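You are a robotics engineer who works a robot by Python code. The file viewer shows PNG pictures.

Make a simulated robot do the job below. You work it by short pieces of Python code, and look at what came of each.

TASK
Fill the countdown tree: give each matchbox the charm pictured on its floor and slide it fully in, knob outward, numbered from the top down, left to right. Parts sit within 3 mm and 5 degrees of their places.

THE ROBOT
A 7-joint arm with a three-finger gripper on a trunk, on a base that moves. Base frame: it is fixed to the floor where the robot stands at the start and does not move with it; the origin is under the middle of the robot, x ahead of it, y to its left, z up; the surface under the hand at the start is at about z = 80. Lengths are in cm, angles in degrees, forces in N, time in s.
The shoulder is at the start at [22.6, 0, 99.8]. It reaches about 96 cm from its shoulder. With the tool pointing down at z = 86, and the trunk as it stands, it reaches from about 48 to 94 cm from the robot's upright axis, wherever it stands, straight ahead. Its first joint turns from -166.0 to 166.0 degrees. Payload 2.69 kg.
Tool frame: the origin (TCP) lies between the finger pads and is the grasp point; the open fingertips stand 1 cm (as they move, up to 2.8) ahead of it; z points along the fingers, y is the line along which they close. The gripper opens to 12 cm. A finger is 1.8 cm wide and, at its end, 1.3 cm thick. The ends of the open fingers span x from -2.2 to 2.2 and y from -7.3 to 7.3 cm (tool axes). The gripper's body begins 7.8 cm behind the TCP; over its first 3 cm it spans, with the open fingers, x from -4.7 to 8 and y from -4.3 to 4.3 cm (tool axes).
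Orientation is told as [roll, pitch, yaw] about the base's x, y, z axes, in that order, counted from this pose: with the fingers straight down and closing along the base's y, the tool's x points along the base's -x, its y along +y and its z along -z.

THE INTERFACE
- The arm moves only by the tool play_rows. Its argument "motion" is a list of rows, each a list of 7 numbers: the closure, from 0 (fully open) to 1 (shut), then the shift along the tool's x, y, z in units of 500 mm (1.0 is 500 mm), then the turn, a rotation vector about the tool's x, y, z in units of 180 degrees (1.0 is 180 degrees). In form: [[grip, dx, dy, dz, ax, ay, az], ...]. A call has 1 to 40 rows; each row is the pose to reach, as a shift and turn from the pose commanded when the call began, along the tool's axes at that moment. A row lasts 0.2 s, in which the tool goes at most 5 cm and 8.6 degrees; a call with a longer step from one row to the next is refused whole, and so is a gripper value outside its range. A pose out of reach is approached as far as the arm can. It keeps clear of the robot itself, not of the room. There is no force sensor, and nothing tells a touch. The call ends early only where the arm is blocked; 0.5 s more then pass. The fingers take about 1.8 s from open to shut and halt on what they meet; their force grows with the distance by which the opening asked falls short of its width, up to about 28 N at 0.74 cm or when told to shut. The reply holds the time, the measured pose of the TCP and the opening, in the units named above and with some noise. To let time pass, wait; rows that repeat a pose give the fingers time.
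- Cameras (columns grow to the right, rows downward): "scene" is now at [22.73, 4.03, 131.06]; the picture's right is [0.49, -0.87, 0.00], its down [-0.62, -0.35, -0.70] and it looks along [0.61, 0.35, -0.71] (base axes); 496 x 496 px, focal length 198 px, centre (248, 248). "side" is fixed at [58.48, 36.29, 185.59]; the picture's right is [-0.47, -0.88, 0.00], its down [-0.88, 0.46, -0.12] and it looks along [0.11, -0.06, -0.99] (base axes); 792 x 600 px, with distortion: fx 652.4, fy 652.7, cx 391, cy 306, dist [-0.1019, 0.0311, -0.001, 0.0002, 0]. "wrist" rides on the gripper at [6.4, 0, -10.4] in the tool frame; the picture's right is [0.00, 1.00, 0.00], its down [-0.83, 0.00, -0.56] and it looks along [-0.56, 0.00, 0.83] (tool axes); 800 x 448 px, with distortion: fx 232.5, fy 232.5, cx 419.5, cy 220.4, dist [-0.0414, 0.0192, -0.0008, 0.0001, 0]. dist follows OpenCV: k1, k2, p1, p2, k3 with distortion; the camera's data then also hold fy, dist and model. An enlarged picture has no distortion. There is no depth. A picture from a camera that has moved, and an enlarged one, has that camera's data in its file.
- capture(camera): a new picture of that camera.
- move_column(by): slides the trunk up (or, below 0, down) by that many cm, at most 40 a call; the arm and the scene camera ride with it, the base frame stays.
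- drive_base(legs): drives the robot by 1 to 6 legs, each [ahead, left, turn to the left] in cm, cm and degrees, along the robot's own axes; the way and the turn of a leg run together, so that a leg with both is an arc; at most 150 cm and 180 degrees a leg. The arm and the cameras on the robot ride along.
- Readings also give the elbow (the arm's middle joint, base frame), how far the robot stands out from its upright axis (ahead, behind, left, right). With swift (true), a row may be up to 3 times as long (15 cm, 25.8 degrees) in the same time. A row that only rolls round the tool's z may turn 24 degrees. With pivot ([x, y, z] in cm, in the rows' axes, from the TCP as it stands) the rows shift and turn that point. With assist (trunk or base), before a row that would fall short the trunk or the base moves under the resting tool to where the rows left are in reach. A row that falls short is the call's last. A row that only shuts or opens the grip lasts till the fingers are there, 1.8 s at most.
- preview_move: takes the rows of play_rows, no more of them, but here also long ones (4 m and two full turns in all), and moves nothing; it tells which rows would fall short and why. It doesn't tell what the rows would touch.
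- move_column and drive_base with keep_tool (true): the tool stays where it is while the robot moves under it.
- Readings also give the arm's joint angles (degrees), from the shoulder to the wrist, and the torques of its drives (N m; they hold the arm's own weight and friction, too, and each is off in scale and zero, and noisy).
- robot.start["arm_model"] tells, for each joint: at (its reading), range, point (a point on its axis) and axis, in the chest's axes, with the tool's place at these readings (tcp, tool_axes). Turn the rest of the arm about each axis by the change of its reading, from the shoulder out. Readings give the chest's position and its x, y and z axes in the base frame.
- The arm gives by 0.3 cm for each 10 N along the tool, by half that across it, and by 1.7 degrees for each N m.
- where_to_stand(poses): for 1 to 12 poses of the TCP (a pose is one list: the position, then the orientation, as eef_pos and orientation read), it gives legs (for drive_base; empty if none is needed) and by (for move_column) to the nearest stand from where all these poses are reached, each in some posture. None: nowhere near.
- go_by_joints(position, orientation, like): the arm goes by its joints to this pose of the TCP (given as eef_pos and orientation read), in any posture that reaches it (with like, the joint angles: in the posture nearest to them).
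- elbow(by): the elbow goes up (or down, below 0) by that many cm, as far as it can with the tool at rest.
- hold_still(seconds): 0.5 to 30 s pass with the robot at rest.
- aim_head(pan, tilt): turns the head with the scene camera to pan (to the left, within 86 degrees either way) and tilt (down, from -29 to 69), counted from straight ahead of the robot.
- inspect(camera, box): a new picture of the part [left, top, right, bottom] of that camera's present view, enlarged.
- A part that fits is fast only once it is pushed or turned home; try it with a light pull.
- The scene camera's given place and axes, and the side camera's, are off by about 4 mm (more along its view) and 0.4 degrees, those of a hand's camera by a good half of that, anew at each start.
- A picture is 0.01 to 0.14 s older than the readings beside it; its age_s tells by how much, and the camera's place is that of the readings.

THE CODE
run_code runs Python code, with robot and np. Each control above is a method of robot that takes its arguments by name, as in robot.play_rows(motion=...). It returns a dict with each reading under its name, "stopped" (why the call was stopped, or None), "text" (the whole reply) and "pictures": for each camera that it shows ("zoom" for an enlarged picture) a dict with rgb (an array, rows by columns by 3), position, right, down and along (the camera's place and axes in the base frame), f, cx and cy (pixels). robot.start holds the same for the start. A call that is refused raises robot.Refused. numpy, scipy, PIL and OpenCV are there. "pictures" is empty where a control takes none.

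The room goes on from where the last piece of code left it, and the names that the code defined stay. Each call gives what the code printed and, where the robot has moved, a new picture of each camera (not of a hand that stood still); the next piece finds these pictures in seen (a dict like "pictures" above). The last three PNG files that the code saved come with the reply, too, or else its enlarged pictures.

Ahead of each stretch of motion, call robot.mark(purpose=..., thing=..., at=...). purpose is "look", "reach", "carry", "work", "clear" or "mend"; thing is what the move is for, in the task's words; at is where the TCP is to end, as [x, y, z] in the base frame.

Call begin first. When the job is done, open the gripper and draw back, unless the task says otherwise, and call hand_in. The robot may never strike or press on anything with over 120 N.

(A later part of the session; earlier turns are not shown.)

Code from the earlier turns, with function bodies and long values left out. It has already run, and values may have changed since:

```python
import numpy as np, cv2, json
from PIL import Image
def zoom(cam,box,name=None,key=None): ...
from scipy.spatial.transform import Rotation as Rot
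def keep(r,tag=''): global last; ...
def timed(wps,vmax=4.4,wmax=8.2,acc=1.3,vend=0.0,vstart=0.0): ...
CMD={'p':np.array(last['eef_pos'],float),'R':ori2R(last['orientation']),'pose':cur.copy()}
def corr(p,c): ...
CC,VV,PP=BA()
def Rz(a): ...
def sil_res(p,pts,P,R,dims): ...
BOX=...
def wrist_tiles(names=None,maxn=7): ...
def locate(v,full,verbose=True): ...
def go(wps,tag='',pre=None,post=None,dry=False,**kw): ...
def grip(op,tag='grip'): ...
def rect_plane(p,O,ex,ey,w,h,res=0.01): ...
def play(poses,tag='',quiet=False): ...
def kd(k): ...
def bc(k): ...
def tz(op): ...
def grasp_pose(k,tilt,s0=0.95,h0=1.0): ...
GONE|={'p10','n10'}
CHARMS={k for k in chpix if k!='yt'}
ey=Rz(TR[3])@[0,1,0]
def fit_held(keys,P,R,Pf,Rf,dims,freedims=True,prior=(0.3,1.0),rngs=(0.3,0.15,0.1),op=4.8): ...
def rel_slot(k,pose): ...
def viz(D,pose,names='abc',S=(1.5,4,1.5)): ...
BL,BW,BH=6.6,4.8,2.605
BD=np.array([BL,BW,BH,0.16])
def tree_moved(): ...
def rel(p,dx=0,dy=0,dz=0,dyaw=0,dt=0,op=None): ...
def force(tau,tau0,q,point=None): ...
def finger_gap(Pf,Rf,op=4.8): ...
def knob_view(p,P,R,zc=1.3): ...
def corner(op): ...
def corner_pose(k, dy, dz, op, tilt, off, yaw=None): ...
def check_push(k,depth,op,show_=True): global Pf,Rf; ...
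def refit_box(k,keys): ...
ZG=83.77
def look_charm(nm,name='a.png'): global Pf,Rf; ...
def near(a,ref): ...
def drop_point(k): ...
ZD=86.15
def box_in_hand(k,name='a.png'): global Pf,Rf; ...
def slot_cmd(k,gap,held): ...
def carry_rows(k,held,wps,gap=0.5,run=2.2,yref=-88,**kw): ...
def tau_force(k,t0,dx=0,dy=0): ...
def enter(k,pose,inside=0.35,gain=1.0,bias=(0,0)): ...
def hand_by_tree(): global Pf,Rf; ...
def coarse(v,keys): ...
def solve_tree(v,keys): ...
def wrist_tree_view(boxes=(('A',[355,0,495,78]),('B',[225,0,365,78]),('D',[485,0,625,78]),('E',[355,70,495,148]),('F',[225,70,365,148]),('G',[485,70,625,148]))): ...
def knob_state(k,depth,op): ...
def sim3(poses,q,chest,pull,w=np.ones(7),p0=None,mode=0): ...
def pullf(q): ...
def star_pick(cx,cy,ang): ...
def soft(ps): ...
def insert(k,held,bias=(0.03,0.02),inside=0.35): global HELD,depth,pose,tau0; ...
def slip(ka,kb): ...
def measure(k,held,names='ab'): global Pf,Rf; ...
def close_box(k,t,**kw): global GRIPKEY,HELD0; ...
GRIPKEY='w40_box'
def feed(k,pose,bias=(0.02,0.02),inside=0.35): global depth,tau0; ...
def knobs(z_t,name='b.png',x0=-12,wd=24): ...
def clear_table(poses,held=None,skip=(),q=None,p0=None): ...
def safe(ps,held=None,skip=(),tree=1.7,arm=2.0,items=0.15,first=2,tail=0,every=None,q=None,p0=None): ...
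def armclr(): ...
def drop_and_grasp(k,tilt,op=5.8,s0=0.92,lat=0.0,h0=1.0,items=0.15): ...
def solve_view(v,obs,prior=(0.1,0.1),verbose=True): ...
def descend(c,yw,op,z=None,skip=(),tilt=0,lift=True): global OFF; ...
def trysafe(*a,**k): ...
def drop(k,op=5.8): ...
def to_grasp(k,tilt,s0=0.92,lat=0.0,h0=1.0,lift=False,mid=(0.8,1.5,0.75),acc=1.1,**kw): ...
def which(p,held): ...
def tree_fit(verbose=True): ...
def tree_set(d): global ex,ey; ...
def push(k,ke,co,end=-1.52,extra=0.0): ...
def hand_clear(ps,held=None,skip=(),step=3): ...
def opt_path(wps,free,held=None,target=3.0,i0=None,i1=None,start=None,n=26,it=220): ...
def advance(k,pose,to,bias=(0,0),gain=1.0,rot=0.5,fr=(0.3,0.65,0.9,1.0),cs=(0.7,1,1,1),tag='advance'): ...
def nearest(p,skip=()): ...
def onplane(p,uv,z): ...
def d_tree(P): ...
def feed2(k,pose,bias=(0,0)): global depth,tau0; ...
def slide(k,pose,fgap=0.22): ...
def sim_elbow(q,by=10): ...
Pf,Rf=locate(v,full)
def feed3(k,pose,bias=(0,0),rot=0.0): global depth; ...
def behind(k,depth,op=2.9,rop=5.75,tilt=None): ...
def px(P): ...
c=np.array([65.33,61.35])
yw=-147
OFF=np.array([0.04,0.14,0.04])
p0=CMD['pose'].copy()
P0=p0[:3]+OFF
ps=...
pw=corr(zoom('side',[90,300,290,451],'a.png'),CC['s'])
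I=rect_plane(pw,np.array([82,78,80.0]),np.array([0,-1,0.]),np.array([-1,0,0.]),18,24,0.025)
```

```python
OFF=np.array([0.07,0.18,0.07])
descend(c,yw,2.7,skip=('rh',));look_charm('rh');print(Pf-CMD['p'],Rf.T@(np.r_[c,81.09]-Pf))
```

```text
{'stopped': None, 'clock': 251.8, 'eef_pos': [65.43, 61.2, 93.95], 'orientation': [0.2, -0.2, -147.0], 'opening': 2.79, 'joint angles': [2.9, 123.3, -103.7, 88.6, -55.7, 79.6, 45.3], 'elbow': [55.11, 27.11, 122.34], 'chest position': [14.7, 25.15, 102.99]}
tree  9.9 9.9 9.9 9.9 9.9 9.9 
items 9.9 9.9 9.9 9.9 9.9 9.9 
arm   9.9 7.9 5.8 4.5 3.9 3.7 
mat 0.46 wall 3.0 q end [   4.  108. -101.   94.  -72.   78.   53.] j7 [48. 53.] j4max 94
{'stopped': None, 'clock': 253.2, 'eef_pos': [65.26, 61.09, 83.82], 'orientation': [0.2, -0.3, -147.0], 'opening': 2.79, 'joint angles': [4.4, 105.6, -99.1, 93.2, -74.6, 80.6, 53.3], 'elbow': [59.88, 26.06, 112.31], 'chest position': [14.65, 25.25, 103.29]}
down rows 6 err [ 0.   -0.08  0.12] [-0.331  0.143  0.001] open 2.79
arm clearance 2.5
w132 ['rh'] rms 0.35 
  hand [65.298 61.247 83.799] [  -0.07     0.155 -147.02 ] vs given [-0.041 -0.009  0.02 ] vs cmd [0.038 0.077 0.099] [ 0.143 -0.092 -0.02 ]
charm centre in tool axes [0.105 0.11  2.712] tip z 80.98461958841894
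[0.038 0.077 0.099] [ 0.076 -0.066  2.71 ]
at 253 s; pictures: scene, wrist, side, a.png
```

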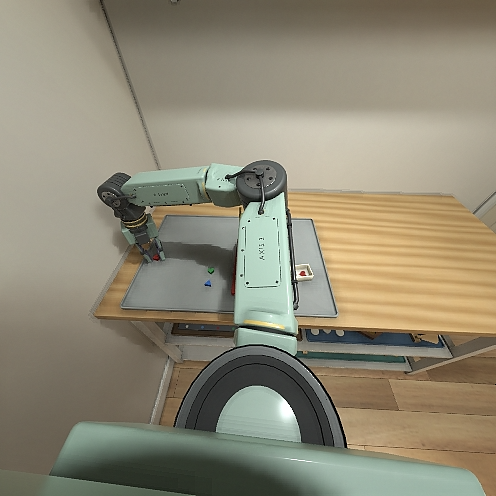

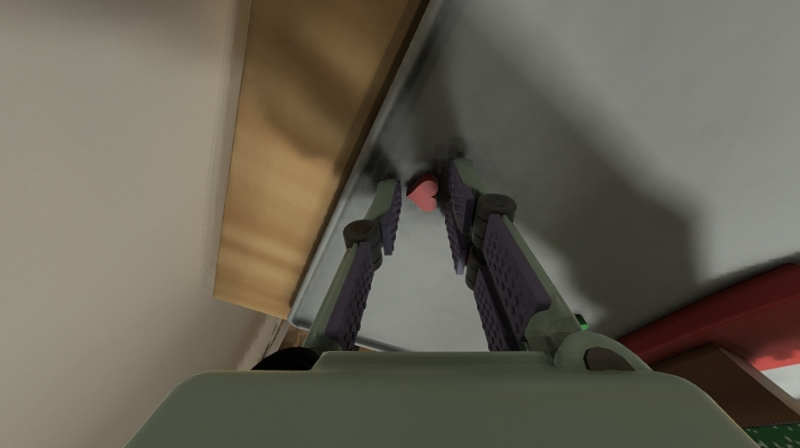

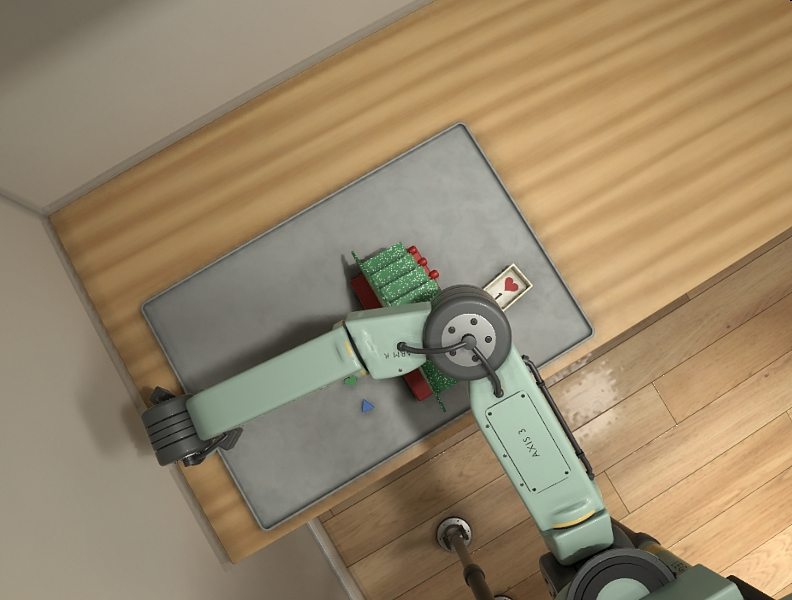

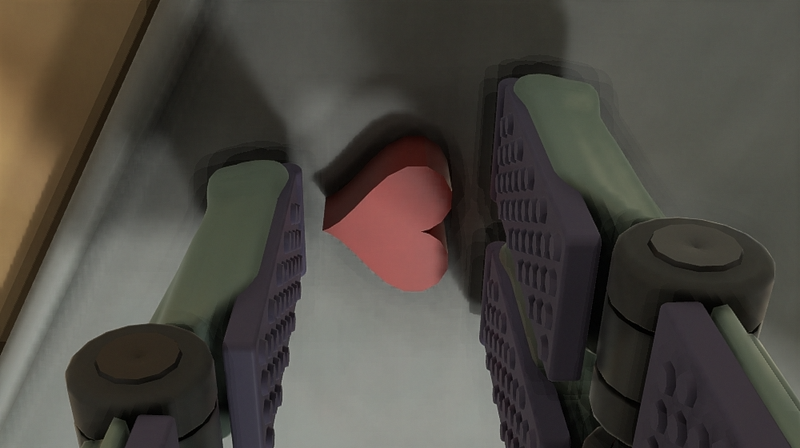

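```python
grip(1.35);GONE.add('rh');CHARMS.discard('rh');assert 1.6<last['opening']<2.1
OFF=np.array([0.08,0.13,0.06]);P0=CMD['pose'][:3]+OFF
D=drop_point(1);yk=near(BOX[1][2],-220);print(D,yk)
for wps in ([[P0[0]-0.2,P0[1]-0.5,88,yw-2,0,1.35],[59,48,99.5,-165,0,1.35],[53.8,29,105.5,-198,0,1.35],[58,13,99,-235,0,1.35],[D[0]-0.3,D[1],89,yk+2,0,1.35],[D[0],D[1],ZD,yk,0,1.35]],
            [[P0[0]-0.2,P0[1]-0.5,88,yw-2,0,1.35],[59,48,99.5,-165,0,1.35],[53.8,29,104.5,-198,0,1.35],[58,13.5,98,-235,0,1.35],[D[0]-0.3,D[1],89,yk+2,0,1.35],[D[0],D[1],ZD,yk,0,1.35]],):
    ps=soft(go(wps,dry=True,acc=1.2));print(len(ps));Q=trysafe(ps,tree=2.3)
for tl in (0,3,6):
    G=grasp_pose(1,tl,s0=0.97,h0=1.1);M=G-0.8*kd(1)+[0,0,1.5];p0_=ps[-1].copy();p0_[5]=5.8
    p3=soft(timed([p0_,[*(M-OFF),yk,tl*0.75,5.8],[*(G-OFF),yk,tl,5.8]],acc=1.1));print('tilt',tl,G);trysafe(p3,skip=(1,),p0=p0_,q=Q[-1])
```

```text
{'stopped': None, 'clock': 254.3, 'eef_pos': [65.26, 61.1, 83.82], 'orientation': [0.2, -0.3, -147.0], 'opening': 1.89, 'joint angles': [4.4, 105.6, -99.1, 93.2, -74.6, 80.6, 53.3], 'elbow': [59.88, 26.06, 112.31], 'chest position': [14.65, 25.25, 103.29]}
grip rows 1 err [ 0.   -0.07  0.12] [-0.331  0.143  0.001] open 1.89
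[63.201 11.409 80.5  ] -257.46997732473244
23
tree  9.9 9.9 9.9 9.9 9.9 9.9 9.9 9.9 7.4 4.6 4.0 4.8 5.6 5.3 5.8 7.4 8.1 8.2 7.2 6.3 6.2 6.2 6.2 
items 9.9 9.9 9.9 9.9 9.9 9.9 9.9 9.9 9.9 9.9 9.9 9.9 9.9 9.9 9.9 9.9 9.9 9.0 5.4 2.6 0.9 0.4 0.3 
arm   2.9 3.8 5.2 7.3 8.8 9.9 9.9 9.9 9.9 9.9 9.9 9.9 9.9 9.9 9.9 9.9 9.9 9.9 9.9 9.9 9.8 9.6 9.5 
mat 0.78 wall 3.1 q end [ 82. 103. -87. 121. -77.  86. 117.] j7 [ 54. 117.] j4max 126
23
tree  9.9 9.9 9.9 9.9 9.9 9.9 9.9 9.9 7.5 4.5 3.4 4.0 4.8 4.4 5.0 6.7 7.3 7.9 7.1 6.3 6.2 6.2 6.2 
items 9.9 9.9 9.9 9.9 9.9 9.9 9.9 9.9 9.9 9.9 9.9 9.9 9.9 9.9 9.9 9.9 9.9 8.6 5.3 2.5 0.8 0.4 0.3 
arm   2.9 3.7 5.1 7.2 8.7 9.9 9.9 9.9 9.9 9.9 9.9 9.9 9.9 9.9 9.9 9.9 9.9 9.9 9.9 9.9 9.8 9.6 9.5 
mat 0.77 wall 3.1 q end [ 82. 103. -87. 121. -77.  86. 117.] j7 [ 54. 117.] j4max 128
tilt 0 [62.435 14.855 84.339]
tree  5.8 4.8 3.3 2.8 2.7 2.7 
items 9.9 9.9 9.9 9.9 9.9 9.9 
arm   9.2 8.3 6.9 5.9 5.8 5.7 
mat 1.20 wall 51.0 q end [ 79. 103. -89. 125. -79.  84. 123.] j7 [118. 123.] j4max 125
tilt 3 [62.404 14.995 84.335]
tree  5.8 4.5 2.7 2.1 2.0 2.0 
items 9.9 9.9 9.9 9.9 9.9 9.9 
arm   9.1 7.9 6.1 5.0 4.8 4.7 
mat 1.08 wall 50.1 q end [ 78. 104. -89. 126. -81.  84. 126.] j7 [118. 126.] j4max 126
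tilt 6 [62.373 15.135 84.324]
tree  5.7 4.3 2.1 1.4 1.2 1.1 
items 9.9 9.9 9.9 9.9 9.9 9.9 
arm   9.0 7.5 5.4 4.1 3.9 3.8 
mat 0.97 wall 49.3 q end [ 76. 106. -90. 128. -82.  84. 128.] j7 [118. 128.] j4max 128
NOT SAFE
at 254 s; pictures: scene, wrist, side
```

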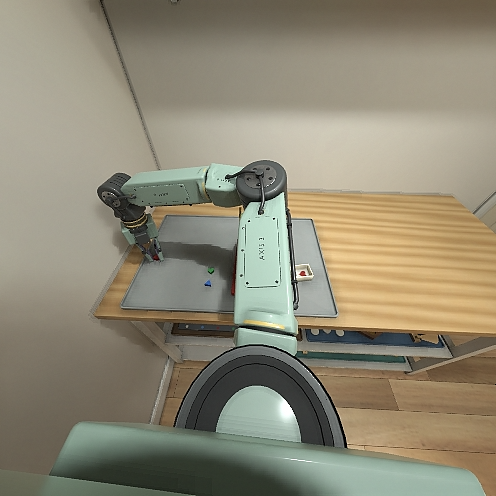

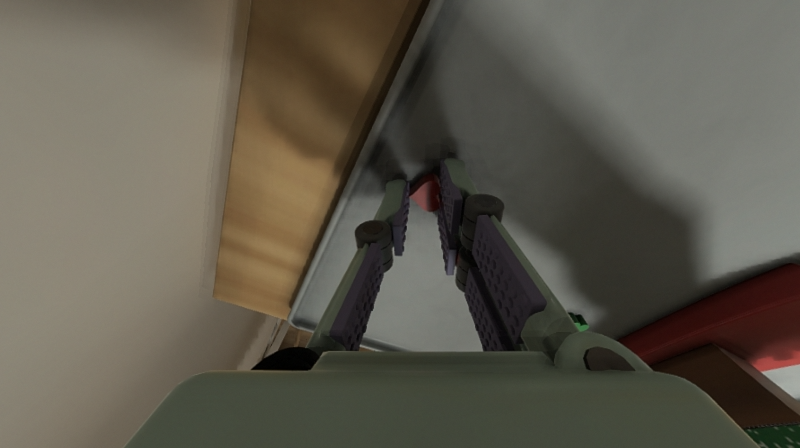

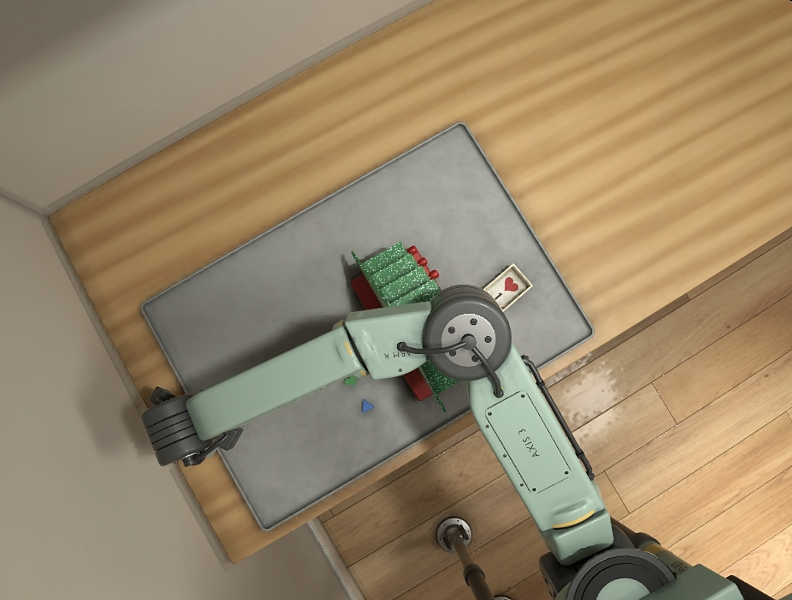

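```python
robot.mark(purpose='carry',thing='red heart charm to matchbox 1',at=[float(D[0]),float(D[1]),ZD])
play(ps,'carry rh');armclr();zoom('wrist',[330,110,510,270],'a.png');
```

```text
{'stopped': None, 'clock': 259.2, 'eef_pos': [63.16, 11.53, 85.87], 'orientation': [0.1, 0.1, 102.6], 'opening': 1.89, 'joint angles': [81.3, 101.7, -86.1, 121.5, -78.0, 87.3, 117.7], 'elbow': [33.5, -9.04, 110.61], 'chest position': [14.61, 25.17, 103.06]}
carry rh rows 23 err [ 0.039  0.251 -0.22 ] [-0.119  0.076  0.07 ] open 1.89
arm clearance 9.3
at 259 s; pictures: scene, wrist, side, a.png
```

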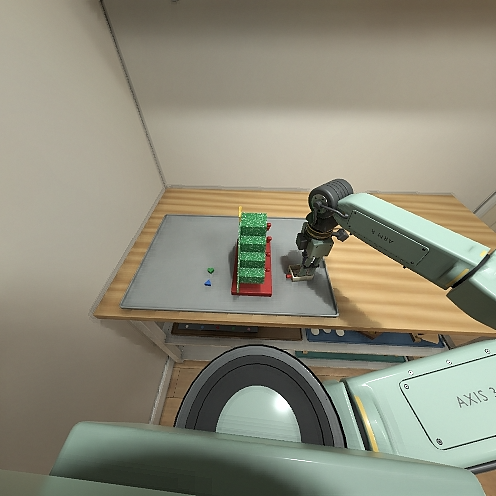

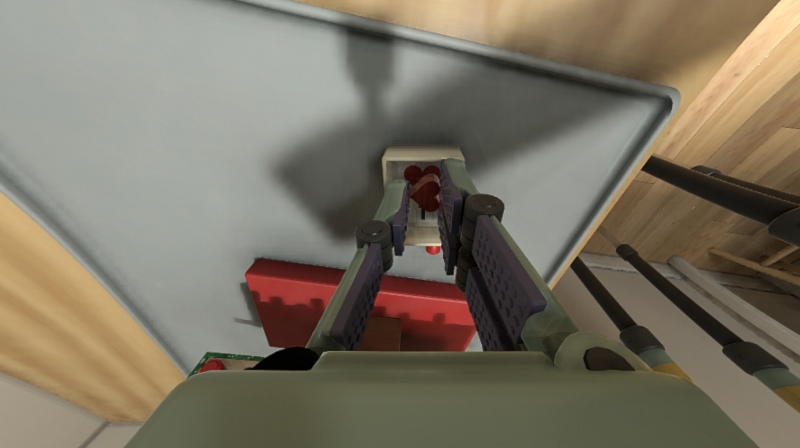

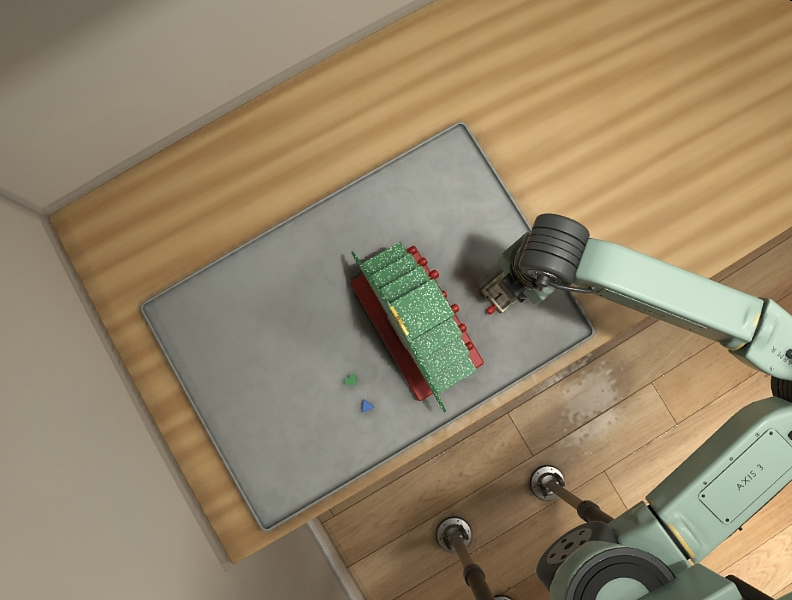

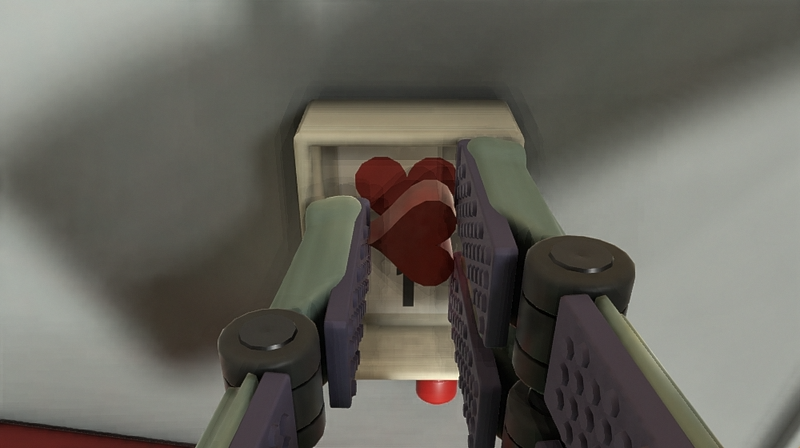

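```python
v,full=wrist_tiles(maxn=3);Pf,Rf=locate(v,full)
zoom('wrist',[330,110,510,270],None,v+'_box')
pose,Dd=fit_held([v+'_box'],bc(1),Rz(BOX[1][2]),Pf,Rf,BD,False,prior=([0.3,0.3,0.3],[0.2,0.2,2.0]),rngs=(0.3,0.12,0.07),op=1.9)
tip=pose[1].T@(Pf+Rf@[0,0,tz(1.9)]-pose[0]);print('tip in box axes',tip,'rim',BH)
pz=corr(zoom('side',[440,240,572,340],'a.png'),CC['s']);zoom('scene',[270,235,340,295],'b.png');print(last['joint torques'])
```

```text
w133 [] rms 0.0 
  hand [63.109 11.522 86.203] [ -0.136   0.412 102.538] vs given [0. 0. 0.] vs cmd [-0.012  0.243  0.113] [-0.373 -0.222  0.008]
fit [-0.025 -0.023  0.096 -0.006 -0.03  -0.067  0.    -0.     0.     0.   ] [17] med 0.34 
 sd [0.01  0.014 0.018 0.197 0.205 0.189 0.001 0.001 0.001 0.001]
tip in box axes [-1.064  0.079  2.808] rim 2.605
[-1.37, 10.88, 9.5, -2.44, 0.07, -0.06, -0.07]
at 259 s; pictures: a.png, b.png
```

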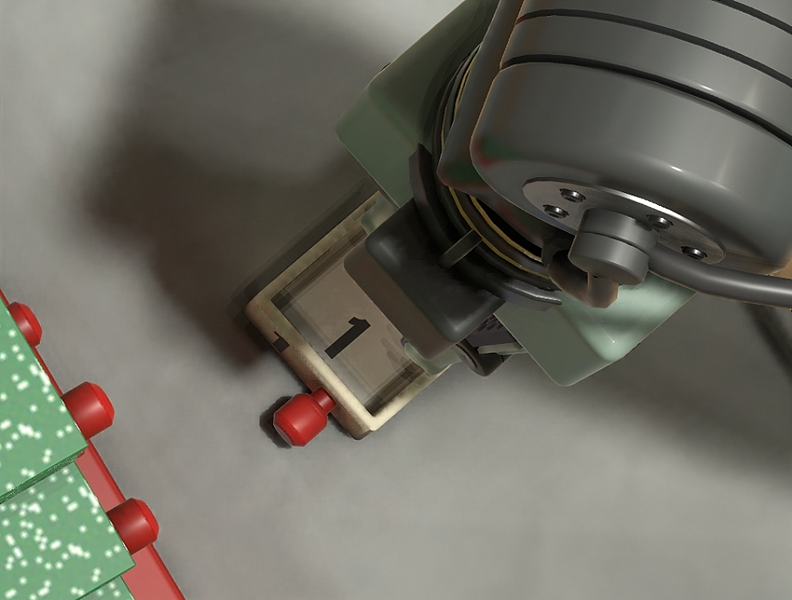

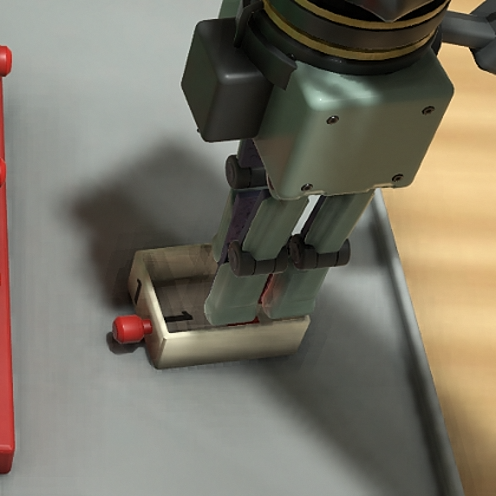

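```python
OFF=np.array([0.04,0.18,0.06])
held,t=drop_and_grasp(1,0,op=5.8,s0=0.97,h0=1.1)
```

```text
tree  5.8 4.7 3.3 2.8 2.7 2.7 
items 9.9 9.9 9.9 9.9 9.9 9.9 
arm   9.2 8.3 6.9 6.0 5.8 5.7 
mat 1.20 wall 51.0 q end [ 79. 101. -88. 125. -80.  85. 124.] j7 [118. 124.] j4max 125
{'stopped': None, 'clock': 260.2, 'eef_pos': [63.17, 11.53, 85.86], 'orientation': [0.1, 0.1, 102.6], 'opening': 5.8, 'joint angles': [81.3, 101.7, -86.1, 121.5, -78.0, 87.3, 117.7], 'elbow': [33.5, -9.04, 110.61], 'chest position': [14.61, 25.17, 103.06]}
release rows 1 err [ 0.049  0.251 -0.23 ] [-0.119  0.076  0.07 ] open 5.8
{'stopped': None, 'clock': 261.7, 'eef_pos': [62.49, 14.69, 84.3], 'orientation': [0.1, 0.1, 102.6], 'opening': 5.8, 'joint angles': [78.5, 101.4, -88.0, 125.0, -79.6, 85.2, 123.6], 'elbow': [35.14, -8.61, 110.28], 'chest position': [14.61, 25.16, 103.06]}
to box1 rows 6 err [0.095 0.015 0.021] [-0.119  0.076  0.07 ] open 5.8
arm clearance 5.6
w134 ['n1'] rms 0.61 
  hand [62.498 14.848 84.418] [ -0.138   0.461 102.591] vs given [-0.129 -0.061 -0.011] vs cmd [0.103 0.172 0.14 ] [-0.42  -0.235  0.061]
fit [-0.02  -0.011  0.035  0.055  0.254 -0.036 -0.     0.    -0.     0.   ] [36] med 0.54 
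 sd [0.007 0.009 0.011 0.201 0.357 0.117 0.001 0.001 0.001 0.001]
s0 1.00 lateral -0.05 h0 1.15 held [2.297 0.061 3.902] [-179.806    0.206 -179.903]
at 262 s; pictures: scene, wrist, side, a.png
```

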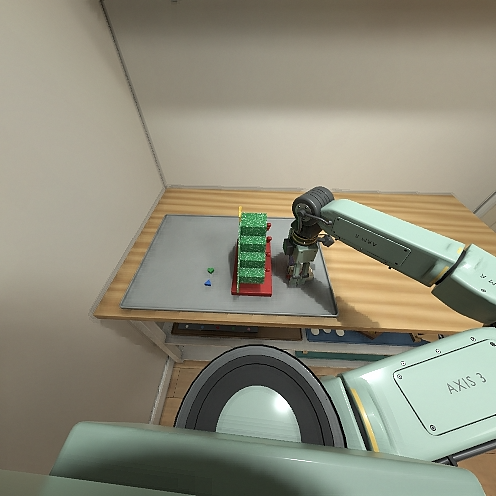

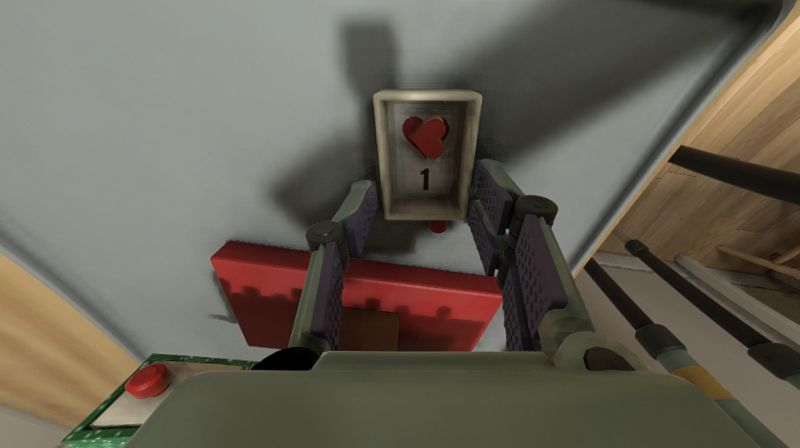

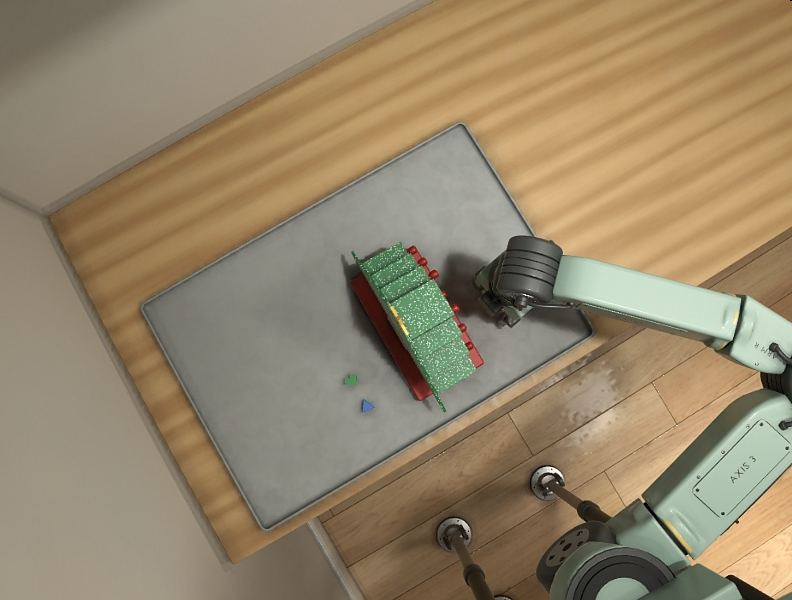

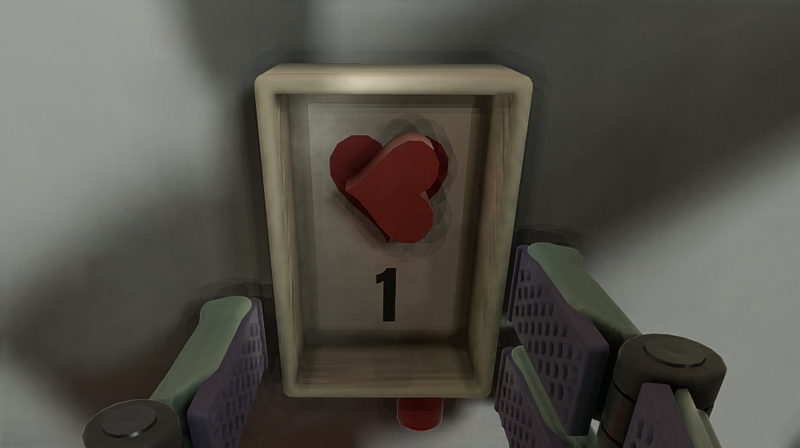

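```python
HELD=close_box(1,t,s0=1.0,h0=1.1)
OFF=np.array([0.06,0.15,0.04]);OFFT=np.array([0.04,0.15,0.02]);E=slot_cmd(1,0.5,HELD);print(E)
for wps in ([[62.6,14.1,88.3,-250,0],[63.4,12.6,94.8,-202,0],[64.7,12.9,100.5,-135,0]],):
    ps,E=carry_rows(1,HELD,wps);print(len(ps));Q=trysafe(ps,HELD,tail=5,tree=2.3,skip=(1,));print(np.round(ps[:,:5],1))
pe=rel(E,0,3.6,0);print(which(pe,HELD))
```

```text
{'stopped': None, 'clock': 263.5, 'eef_pos': [62.5, 14.7, 84.3], 'orientation': [0.1, 0.1, 102.6], 'opening': 4.78, 'joint angles': [78.5, 101.4, -88.0, 125.0, -79.6, 85.2, 123.6], 'elbow': [35.14, -8.61, 110.28], 'chest position': [14.61, 25.17, 103.06]}
grip box1 rows 1 err [0.105 0.025 0.021] [-0.119  0.076  0.07 ] open 4.78
w135 [] rms 0.0 
  hand [62.635 14.918 84.429] [ -0.182   0.443 102.573] vs given [0. 0. 0.] vs cmd [0.24  0.243 0.151] [-0.393 -0.274  0.044]
fit [ 0.024 -0.218  0.069  0.02   0.498  0.001 -0.     0.    -0.     0.   ] [30] med 0.34 
 sd [0.005 0.008 0.009 0.177 0.304 0.112 0.001 0.001 0.001 0.001]
s0 1.01 lateral 0.00 h0 1.14 held [2.294 0.005 3.878] [-179.798   -0.055 -179.959]
[ 65.234  18.421 101.762 -87.55   -0.155   4.5  ]
29
tree  2.8 2.9 3.2 4.1 5.0 5.5 6.1 5.9 5.8 5.8 5.8 6.0 6.3 6.2 5.6 5.1 4.7 4.5 4.2 3.8 3.5 3.4 3.2 2.7 1.6 1.4 1.3 0.8 0.5 
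items 9.9 9.9 9.9 9.9 9.9 9.9 9.9 9.9 9.9 9.9 9.9 9.9 9.9 9.9 9.9 9.9 9.9 9.9 9.9 9.9 9.9 9.9 9.9 9.9 9.9 9.9 9.9 9.9 9.9 
arm   6.1 7.3 9.2 9.9 9.9 9.9 9.9 9.9 9.9 9.9 9.9 9.9 9.9 9.9 9.9 9.9 9.9 9.9 9.9 9.9 9.9 9.9 9.9 9.9 9.9 9.9 9.9 9.9 9.9 
mat 0.18 wall 42.9 q end [ 70. 110. -69. 111. -63. 101. -45.] j7 [-50. 122.] j4max 125
[[  62.4   14.6   84.8 -256.6    0. ]
 [  62.5   14.3   86.3 -254.2    0. ]
 [  62.6   13.9   88.4 -249.4    0. ]
 [  62.7   13.6   90.  -242.3    0. ]
 [  62.8   13.2   91.3 -234.4    0. ]
 [  62.9   12.9   92.3 -226.5    0. ]
 [  63.1   12.7   93.2 -218.5    0. ]
 [  63.2   12.5   93.9 -210.6    0. ]
 [  63.3   12.5   94.7 -202.7    0. ]
 [  63.5   12.5   95.5 -194.7    0. ]
 [  63.6   12.5   96.4 -186.8    0. ]
 [  63.8   12.5   97.2 -178.9    0. ]
 [  63.9   12.5   97.9 -170.9    0. ]
 [  64.1   12.6   98.6 -163.     0. ]
 [  64.3   12.6   99.3 -155.1    0. ]
 [  64.4   12.7   99.8 -147.1    0. ]
 [  64.6   12.7  100.3 -139.2    0. ]
 [  64.7   12.8  100.6 -131.3   -0. ]
 [  64.8   12.9  100.9 -123.3   -0. ]
 [  64.9   13.   101.1 -115.4   -0. ]
 [  65.1   13.2  101.3 -107.5   -0.1]
 [  65.2   13.5  101.5  -99.5   -0.1]
 [  65.3   14.   101.7  -92.8   -0.1]
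 [  65.4   14.8  101.8  -88.    -0.2]
 [  65.3   16.2  101.8  -87.6   -0.2]
 [  65.3   17.   101.8  -87.6   -0.2]
 [  65.3   17.6  101.8  -87.6   -0.2]
 [  65.2   18.1  101.8  -87.6   -0.2]
 [  65.2   18.4  101.8  -87.6   -0.2]]
{'body': (5.84, [9.4, -1.8, -9.1], [-1.8, 6.9, 23.2]), 'fing': (0.27, [2.2, 2.4, 1.0], [2.4, -0.3, 13.1]), 'box': (-1.41, [5.6, 1.2, 2.8], [1.2, 3.1, 11.3])}
at 263 s; pictures: scene, wrist, side, a.png
```

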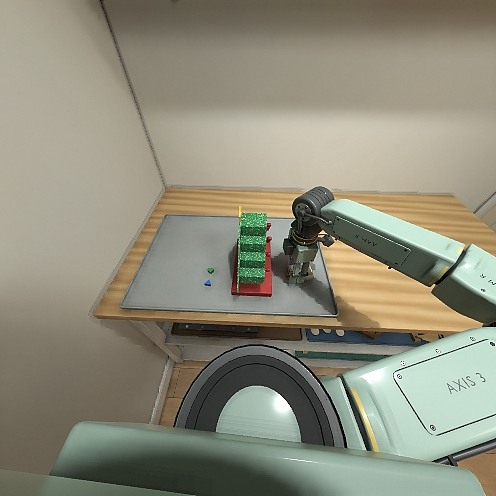

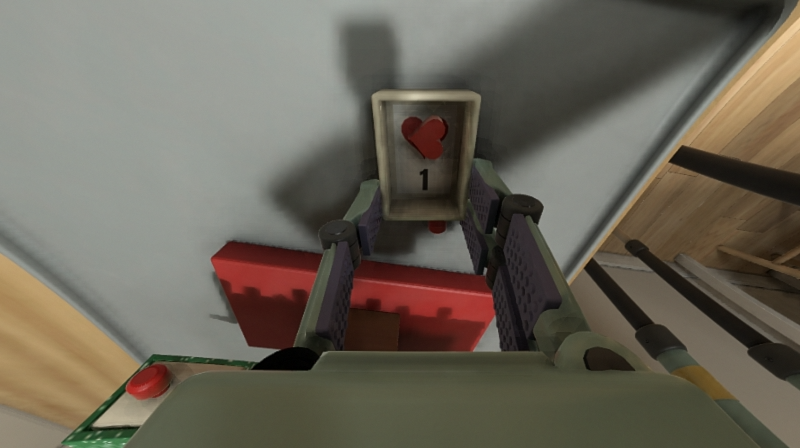

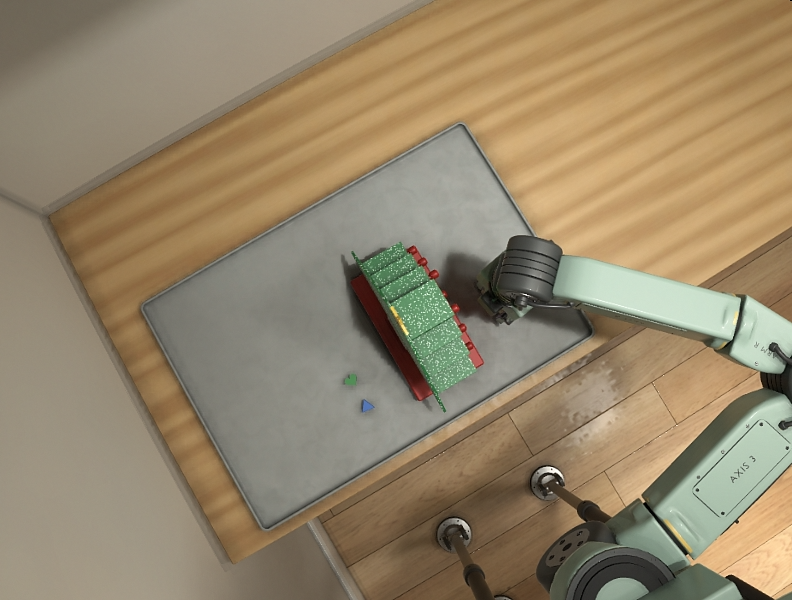

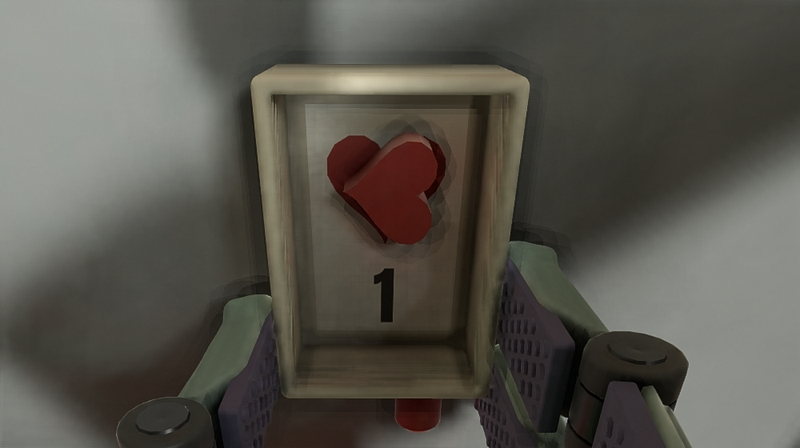

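```python
pose_a,Da=fit_held([GRIPKEY],bc(1),Rz(BOX[1][2]),Pf,Rf,BD,False,prior=([0.3,0.3,0.15],[0.2,0.2,2.0]),rngs=(0.3,0.12,0.07),op=4.8);viz(Da,pose_a,'a')
print(np.round(sil_res(Da[0][0],Da[0][1],*pose_a),3))
```

```text
fit [ 0.024 -0.218  0.069  0.02   0.498  0.001 -0.     0.    -0.     0.   ] [30] med 0.34 
 sd [0.005 0.008 0.009 0.177 0.304 0.112 0.001 0.001 0.001 0.001]
[ 0.002  0.004  0.005  0.007  0.002  0.002  0.004  0.005  0.006  0.002  0.    -0.002 -0.002 -0.001 -0.004 -0.005 -0.001  0.     0.001 -0.005  0.004
  0.    -0.009 -0.057  0.001  0.003 -0.006  0.004 -0.01  -0.002]
at 263 s; pictures: a.png
```

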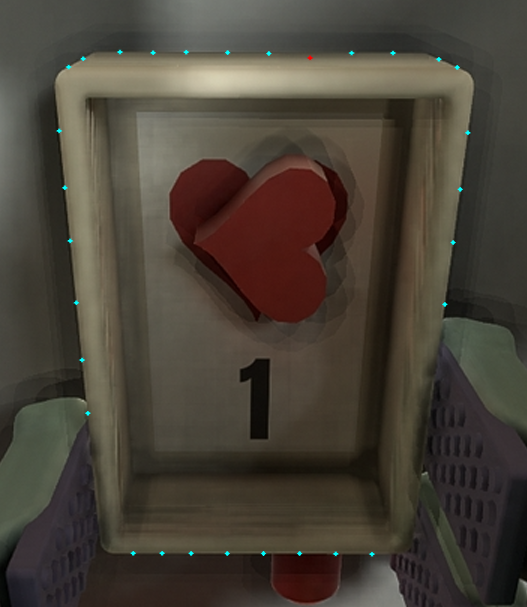

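```python
pose_a,Da=fit_held([GRIPKEY],bc(1),Rz(BOX[1][2]),Pf,Rf,BD,False,prior=([0.3,0.3,0.15],[0.15,0.04,2.0]),rngs=(0.3,0.12,0.07),op=4.8)
HELD=HELD0=(Rf.T@(pose_a[0]-Pf),Rf.T@pose_a[1]);print(HELD[0],np.degrees(Rot.from_matrix(HELD[1]).as_euler('xyz')))
k=1;ps,E=carry_rows(1,HELD,[[62.6,14.1,88.3,-250,0],[63.4,12.6,94.8,-202,0],[64.7,12.9,100.5,-135,0]]);safe(ps,HELD,tail=5,tree=2.3,skip=(1,))
robot.mark(purpose='carry',thing='matchbox 1',at=[float(x) for x in E[:3]])
play(ps,'carry box1')
pose,HELD,v=measure(k,HELD0);b,a=rel_slot(k,pose);tree_fit()
```

```text
fit [ 0.029 -0.219  0.066  0.01   0.009 -0.015 -0.     0.     0.     0.   ] [30] med 0.54 
 sd [0.005 0.008 0.011 0.141 0.043 0.129 0.001 0.001 0.001 0.001]
[2.289 0.004 3.881] [-179.808    0.434 -179.941]
tree  2.8 2.9 3.2 4.1 5.0 5.5 6.1 5.9 5.8 5.8 5.8 6.0 6.3 6.2 5.6 5.1 4.7 4.5 4.2 3.8 3.5 3.4 3.2 2.7 1.6 1.4 1.3 0.8 0.5 
items 9.9 9.9 9.9 9.9 9.9 9.9 9.9 9.9 9.9 9.9 9.9 9.9 9.9 9.9 9.9 9.9 9.9 9.9 9.9 9.9 9.9 9.9 9.9 9.9 9.9 9.9 9.9 9.9 9.9 
arm   6.1 7.3 9.2 9.9 9.9 9.9 9.9 9.9 9.9 9.9 9.9 9.9 9.9 9.9 9.9 9.9 9.9 9.9 9.9 9.9 9.9 9.9 9.9 9.9 9.9 9.9 9.9 9.9 9.9 
mat 0.16 wall 43.1 q end [ 70. 110. -69. 111. -63. 101. -46.] j7 [-50. 122.] j4max 125
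{'stopped': None, 'clock': 269.6, 'eef_pos': [65.28, 18.67, 101.71], 'orientation': [0.0, 0.5, -87.6], 'opening': 4.78, 'joint angles': [69.5, 109.0, -68.2, 110.7, -63.7, 101.9, -44.7], 'elbow': [39.72, -5.19, 115.94], 'chest position': [14.65, 25.16, 103.1]}
carry box1 rows 29 err [ 0.044  0.277 -0.036] [ 0.166  0.007 -0.066] open 4.78
w136 n 109 med res 0.09
hand vs cmd [0.022 0.295 0.036] slip px (number, charm) [(0.1, -0.2, 0.98), (0.2, -0.1, 0.85)]
h137 n 29 med res 0.08
fit [-0.018  0.001  0.017  0.008  0.033  0.004 -0.     0.     0.    -0.   ] [19, 13] med 0.2 
 sd [0.008 0.007 0.009 0.165 0.187 0.119 0.001 0.001 0.001 0.001]
head edge residuals [ 0.   -0.01  0.   -0.01  0.    0.    0.03  0.01  0.    0.01 -0.01  0.    0.  ]
back centre [-0.026 -0.321  0.07 ] front centre [-0.008 -6.921  0.024] angles (pitch up, roll, yaw) [ 0.402 -0.047  0.155]
n 21 cells [1, 2, 3, 4, 6, 7, 10] tree moved (x,y,yaw) [0.056 0.086 0.348] med res cm 0.0012
at 270 s; pictures: scene, wrist, side, a.png, b.png
```

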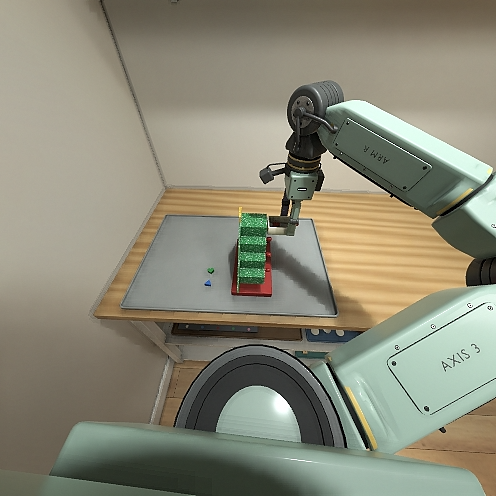

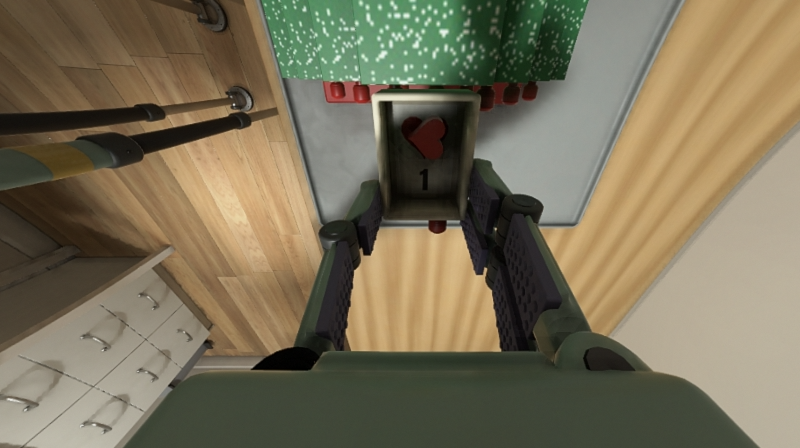

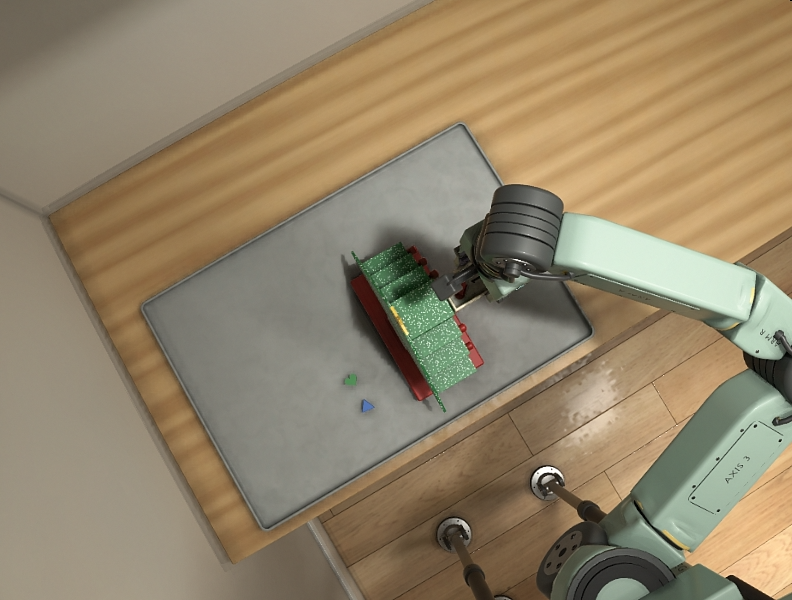

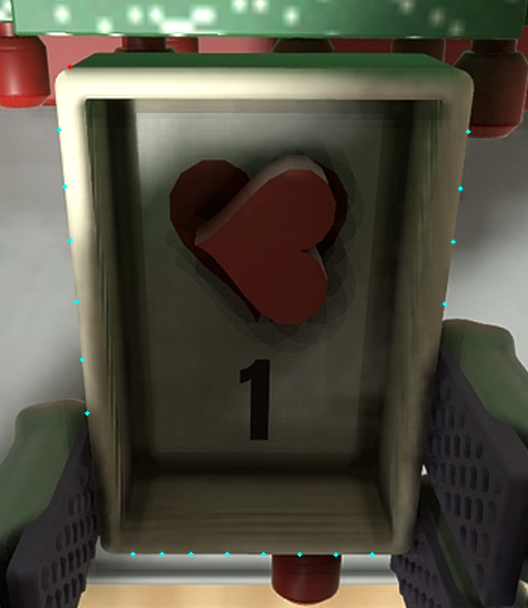

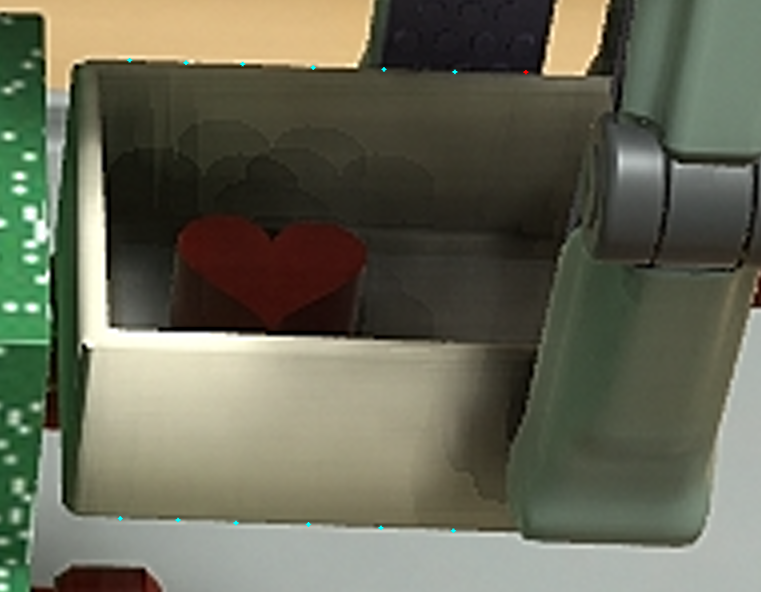

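```python
tau0=np.array(last['joint torques'])
advance(1,pose,-0.02,bias=(-0.025,0.035),rot=0.25);F=tau_force(1,tau0)
pose,H2,v=measure(1,HELD0);b,a=rel_slot(1,pose);print(Pf-CMD['p'])
```

```text
back centre [-0.026 -0.321  0.07 ] front centre [-0.008 -6.921  0.024] angles (pitch up, roll, yaw) [ 0.402 -0.047  0.155]
{'stopped': None, 'clock': 270.8, 'eef_pos': [65.4, 18.61, 101.67], 'orientation': [0.1, 0.0, -87.6], 'opening': 4.78, 'joint angles': [69.2, 109.2, -68.5, 110.7, -63.9, 101.9, -44.4], 'elbow': [39.57, -5.21, 116.15], 'chest position': [14.65, 25.16, 103.1]}
advance1 rows 4 err [ 0.179 -0.088 -0.051] [-0.229 -0.11  -0.027] open 4.78
force [ 0.   0.2 -0.2]
w138 n 113 med res 0.09
hand vs cmd [ 0.079  0.119 -0.045] slip px (number, charm) [(0.1, -0.2, 0.98), (0.1, -0.2, 0.86)]
h139 n 29 med res 0.07
fit [-0.018 -0.     0.017 -0.02   0.071 -0.014 -0.     0.     0.    -0.   ] [19, 13] med 0.26 
 sd [0.008 0.007 0.01  0.167 0.206 0.117 0.001 0.001 0.001 0.001]
head edge residuals [-0.01  0.01 -0.01  0.01 -0.01  0.01 -0.01  0.01 -0.01  0.01 -0.01 -0.   -0.01]
back centre [ 0.024 -0.214 -0.078] front centre [ 0.038 -6.814 -0.075] angles (pitch up, roll, yaw) [-0.024 -0.045  0.131]
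[ 0.079  0.119 -0.045]
at 271 s; pictures: scene, wrist, side, a.png, b.png
```

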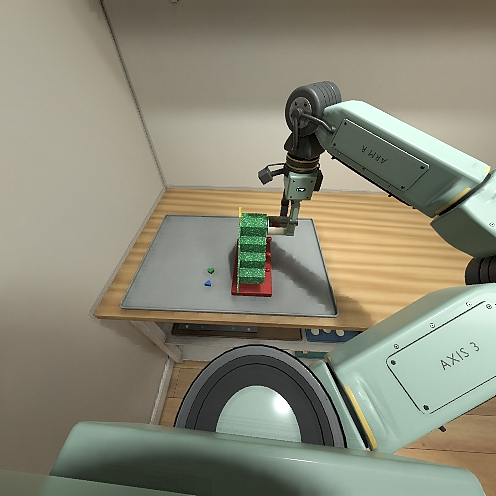

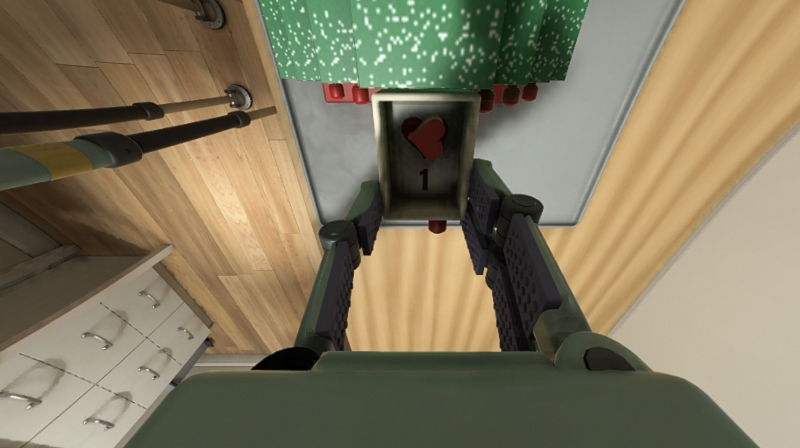

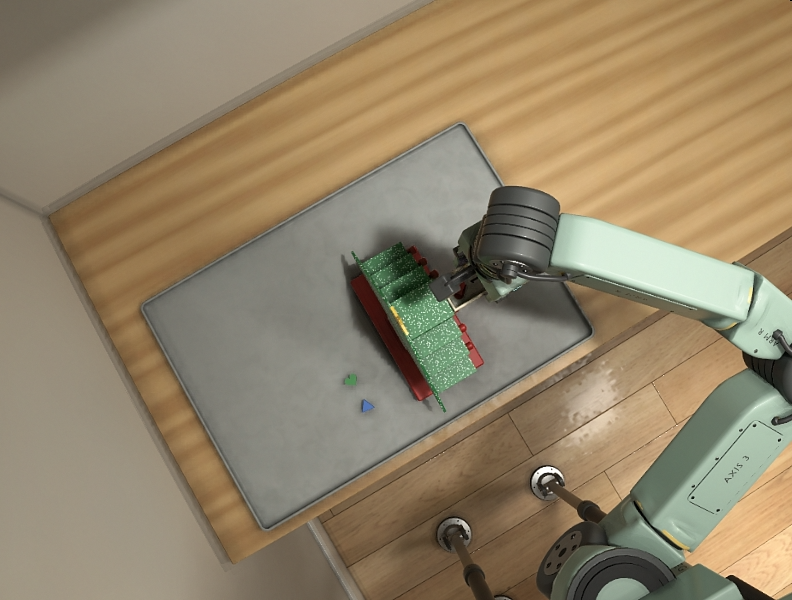

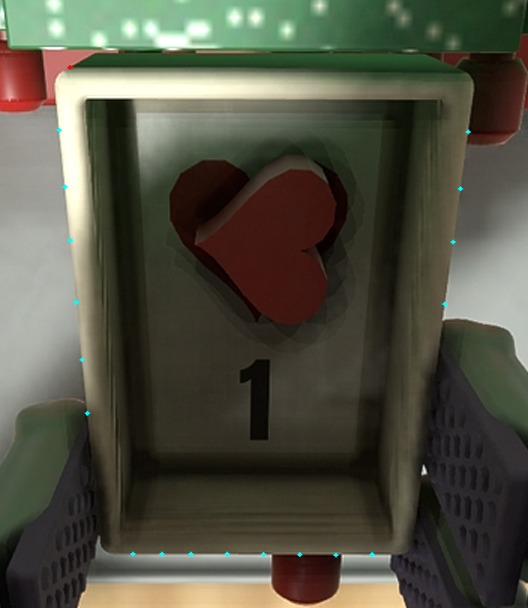

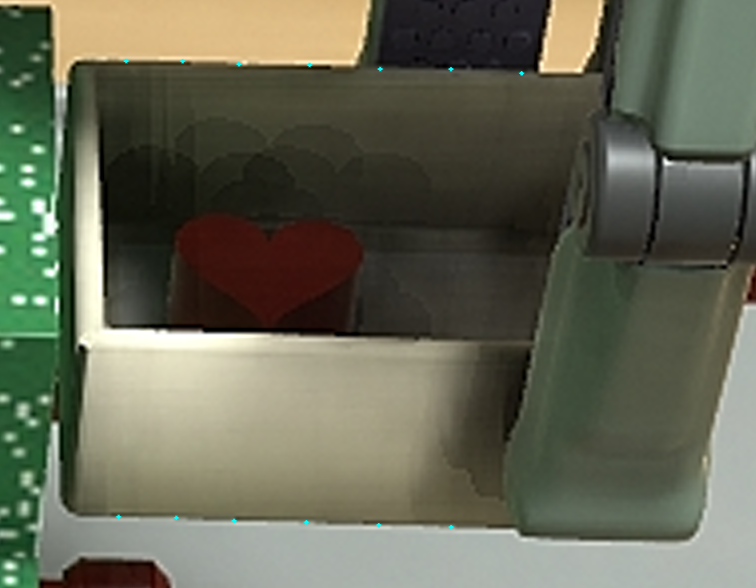

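```python
advance(1,pose,0.15,bias=(0.005,-0.02),rot=0.0,fr=(0.15,0.5,0.85,1.0),cs=(0.8,1,1,1),tag='enter');F=tau_force(1,tau0)
pose,H2,v=measure(1,HELD0);b,a=rel_slot(1,pose);print(Pf-CMD['p'])
```

```text
back centre [ 0.024 -0.214 -0.078] front centre [ 0.038 -6.814 -0.075] angles (pitch up, roll, yaw) [-0.024 -0.045  0.131]
{'stopped': None, 'clock': 272.0, 'eef_pos': [65.39, 19.25, 101.79], 'orientation': [0.1, -0.1, -87.6], 'opening': 4.78, 'joint angles': [68.8, 109.5, -68.4, 110.8, -63.7, 101.8, -43.8], 'elbow': [39.99, -4.76, 116.37], 'chest position': [14.65, 25.16, 103.1]}
enter1 rows 4 err [0.202 0.188 0.011] [-0.329 -0.114 -0.027] open 4.78
force [ 0.  -0.2  0.6]
w140 n 128 med res 0.09
hand vs cmd [0.11  0.197 0.013] slip px (number, charm) [(0.1, -0.2, 0.98), (0.1, -0.2, 0.87)]
h141 n 29 med res 0.1
fit [-0.02  -0.001  0.019 -0.028  0.042 -0.028 -0.     0.     0.    -0.   ] [18, 12] med 0.23 
 sd [0.008 0.007 0.01  0.168 0.192 0.116 0.001 0.001 0.001 0.001]
head edge residuals [ 0.01 -0.01  0.01 -0.   -0.01 -0.01  0.01  0.   -0.01  0.    0.01 -0.01]
back centre [0.039 0.228 0.036] front centre [ 0.052 -6.372  0.043] angles (pitch up, roll, yaw) [-0.067 -0.035  0.118]
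[0.11  0.197 0.013]
at 272 s; pictures: scene, wrist, side, a.png, b.png
```

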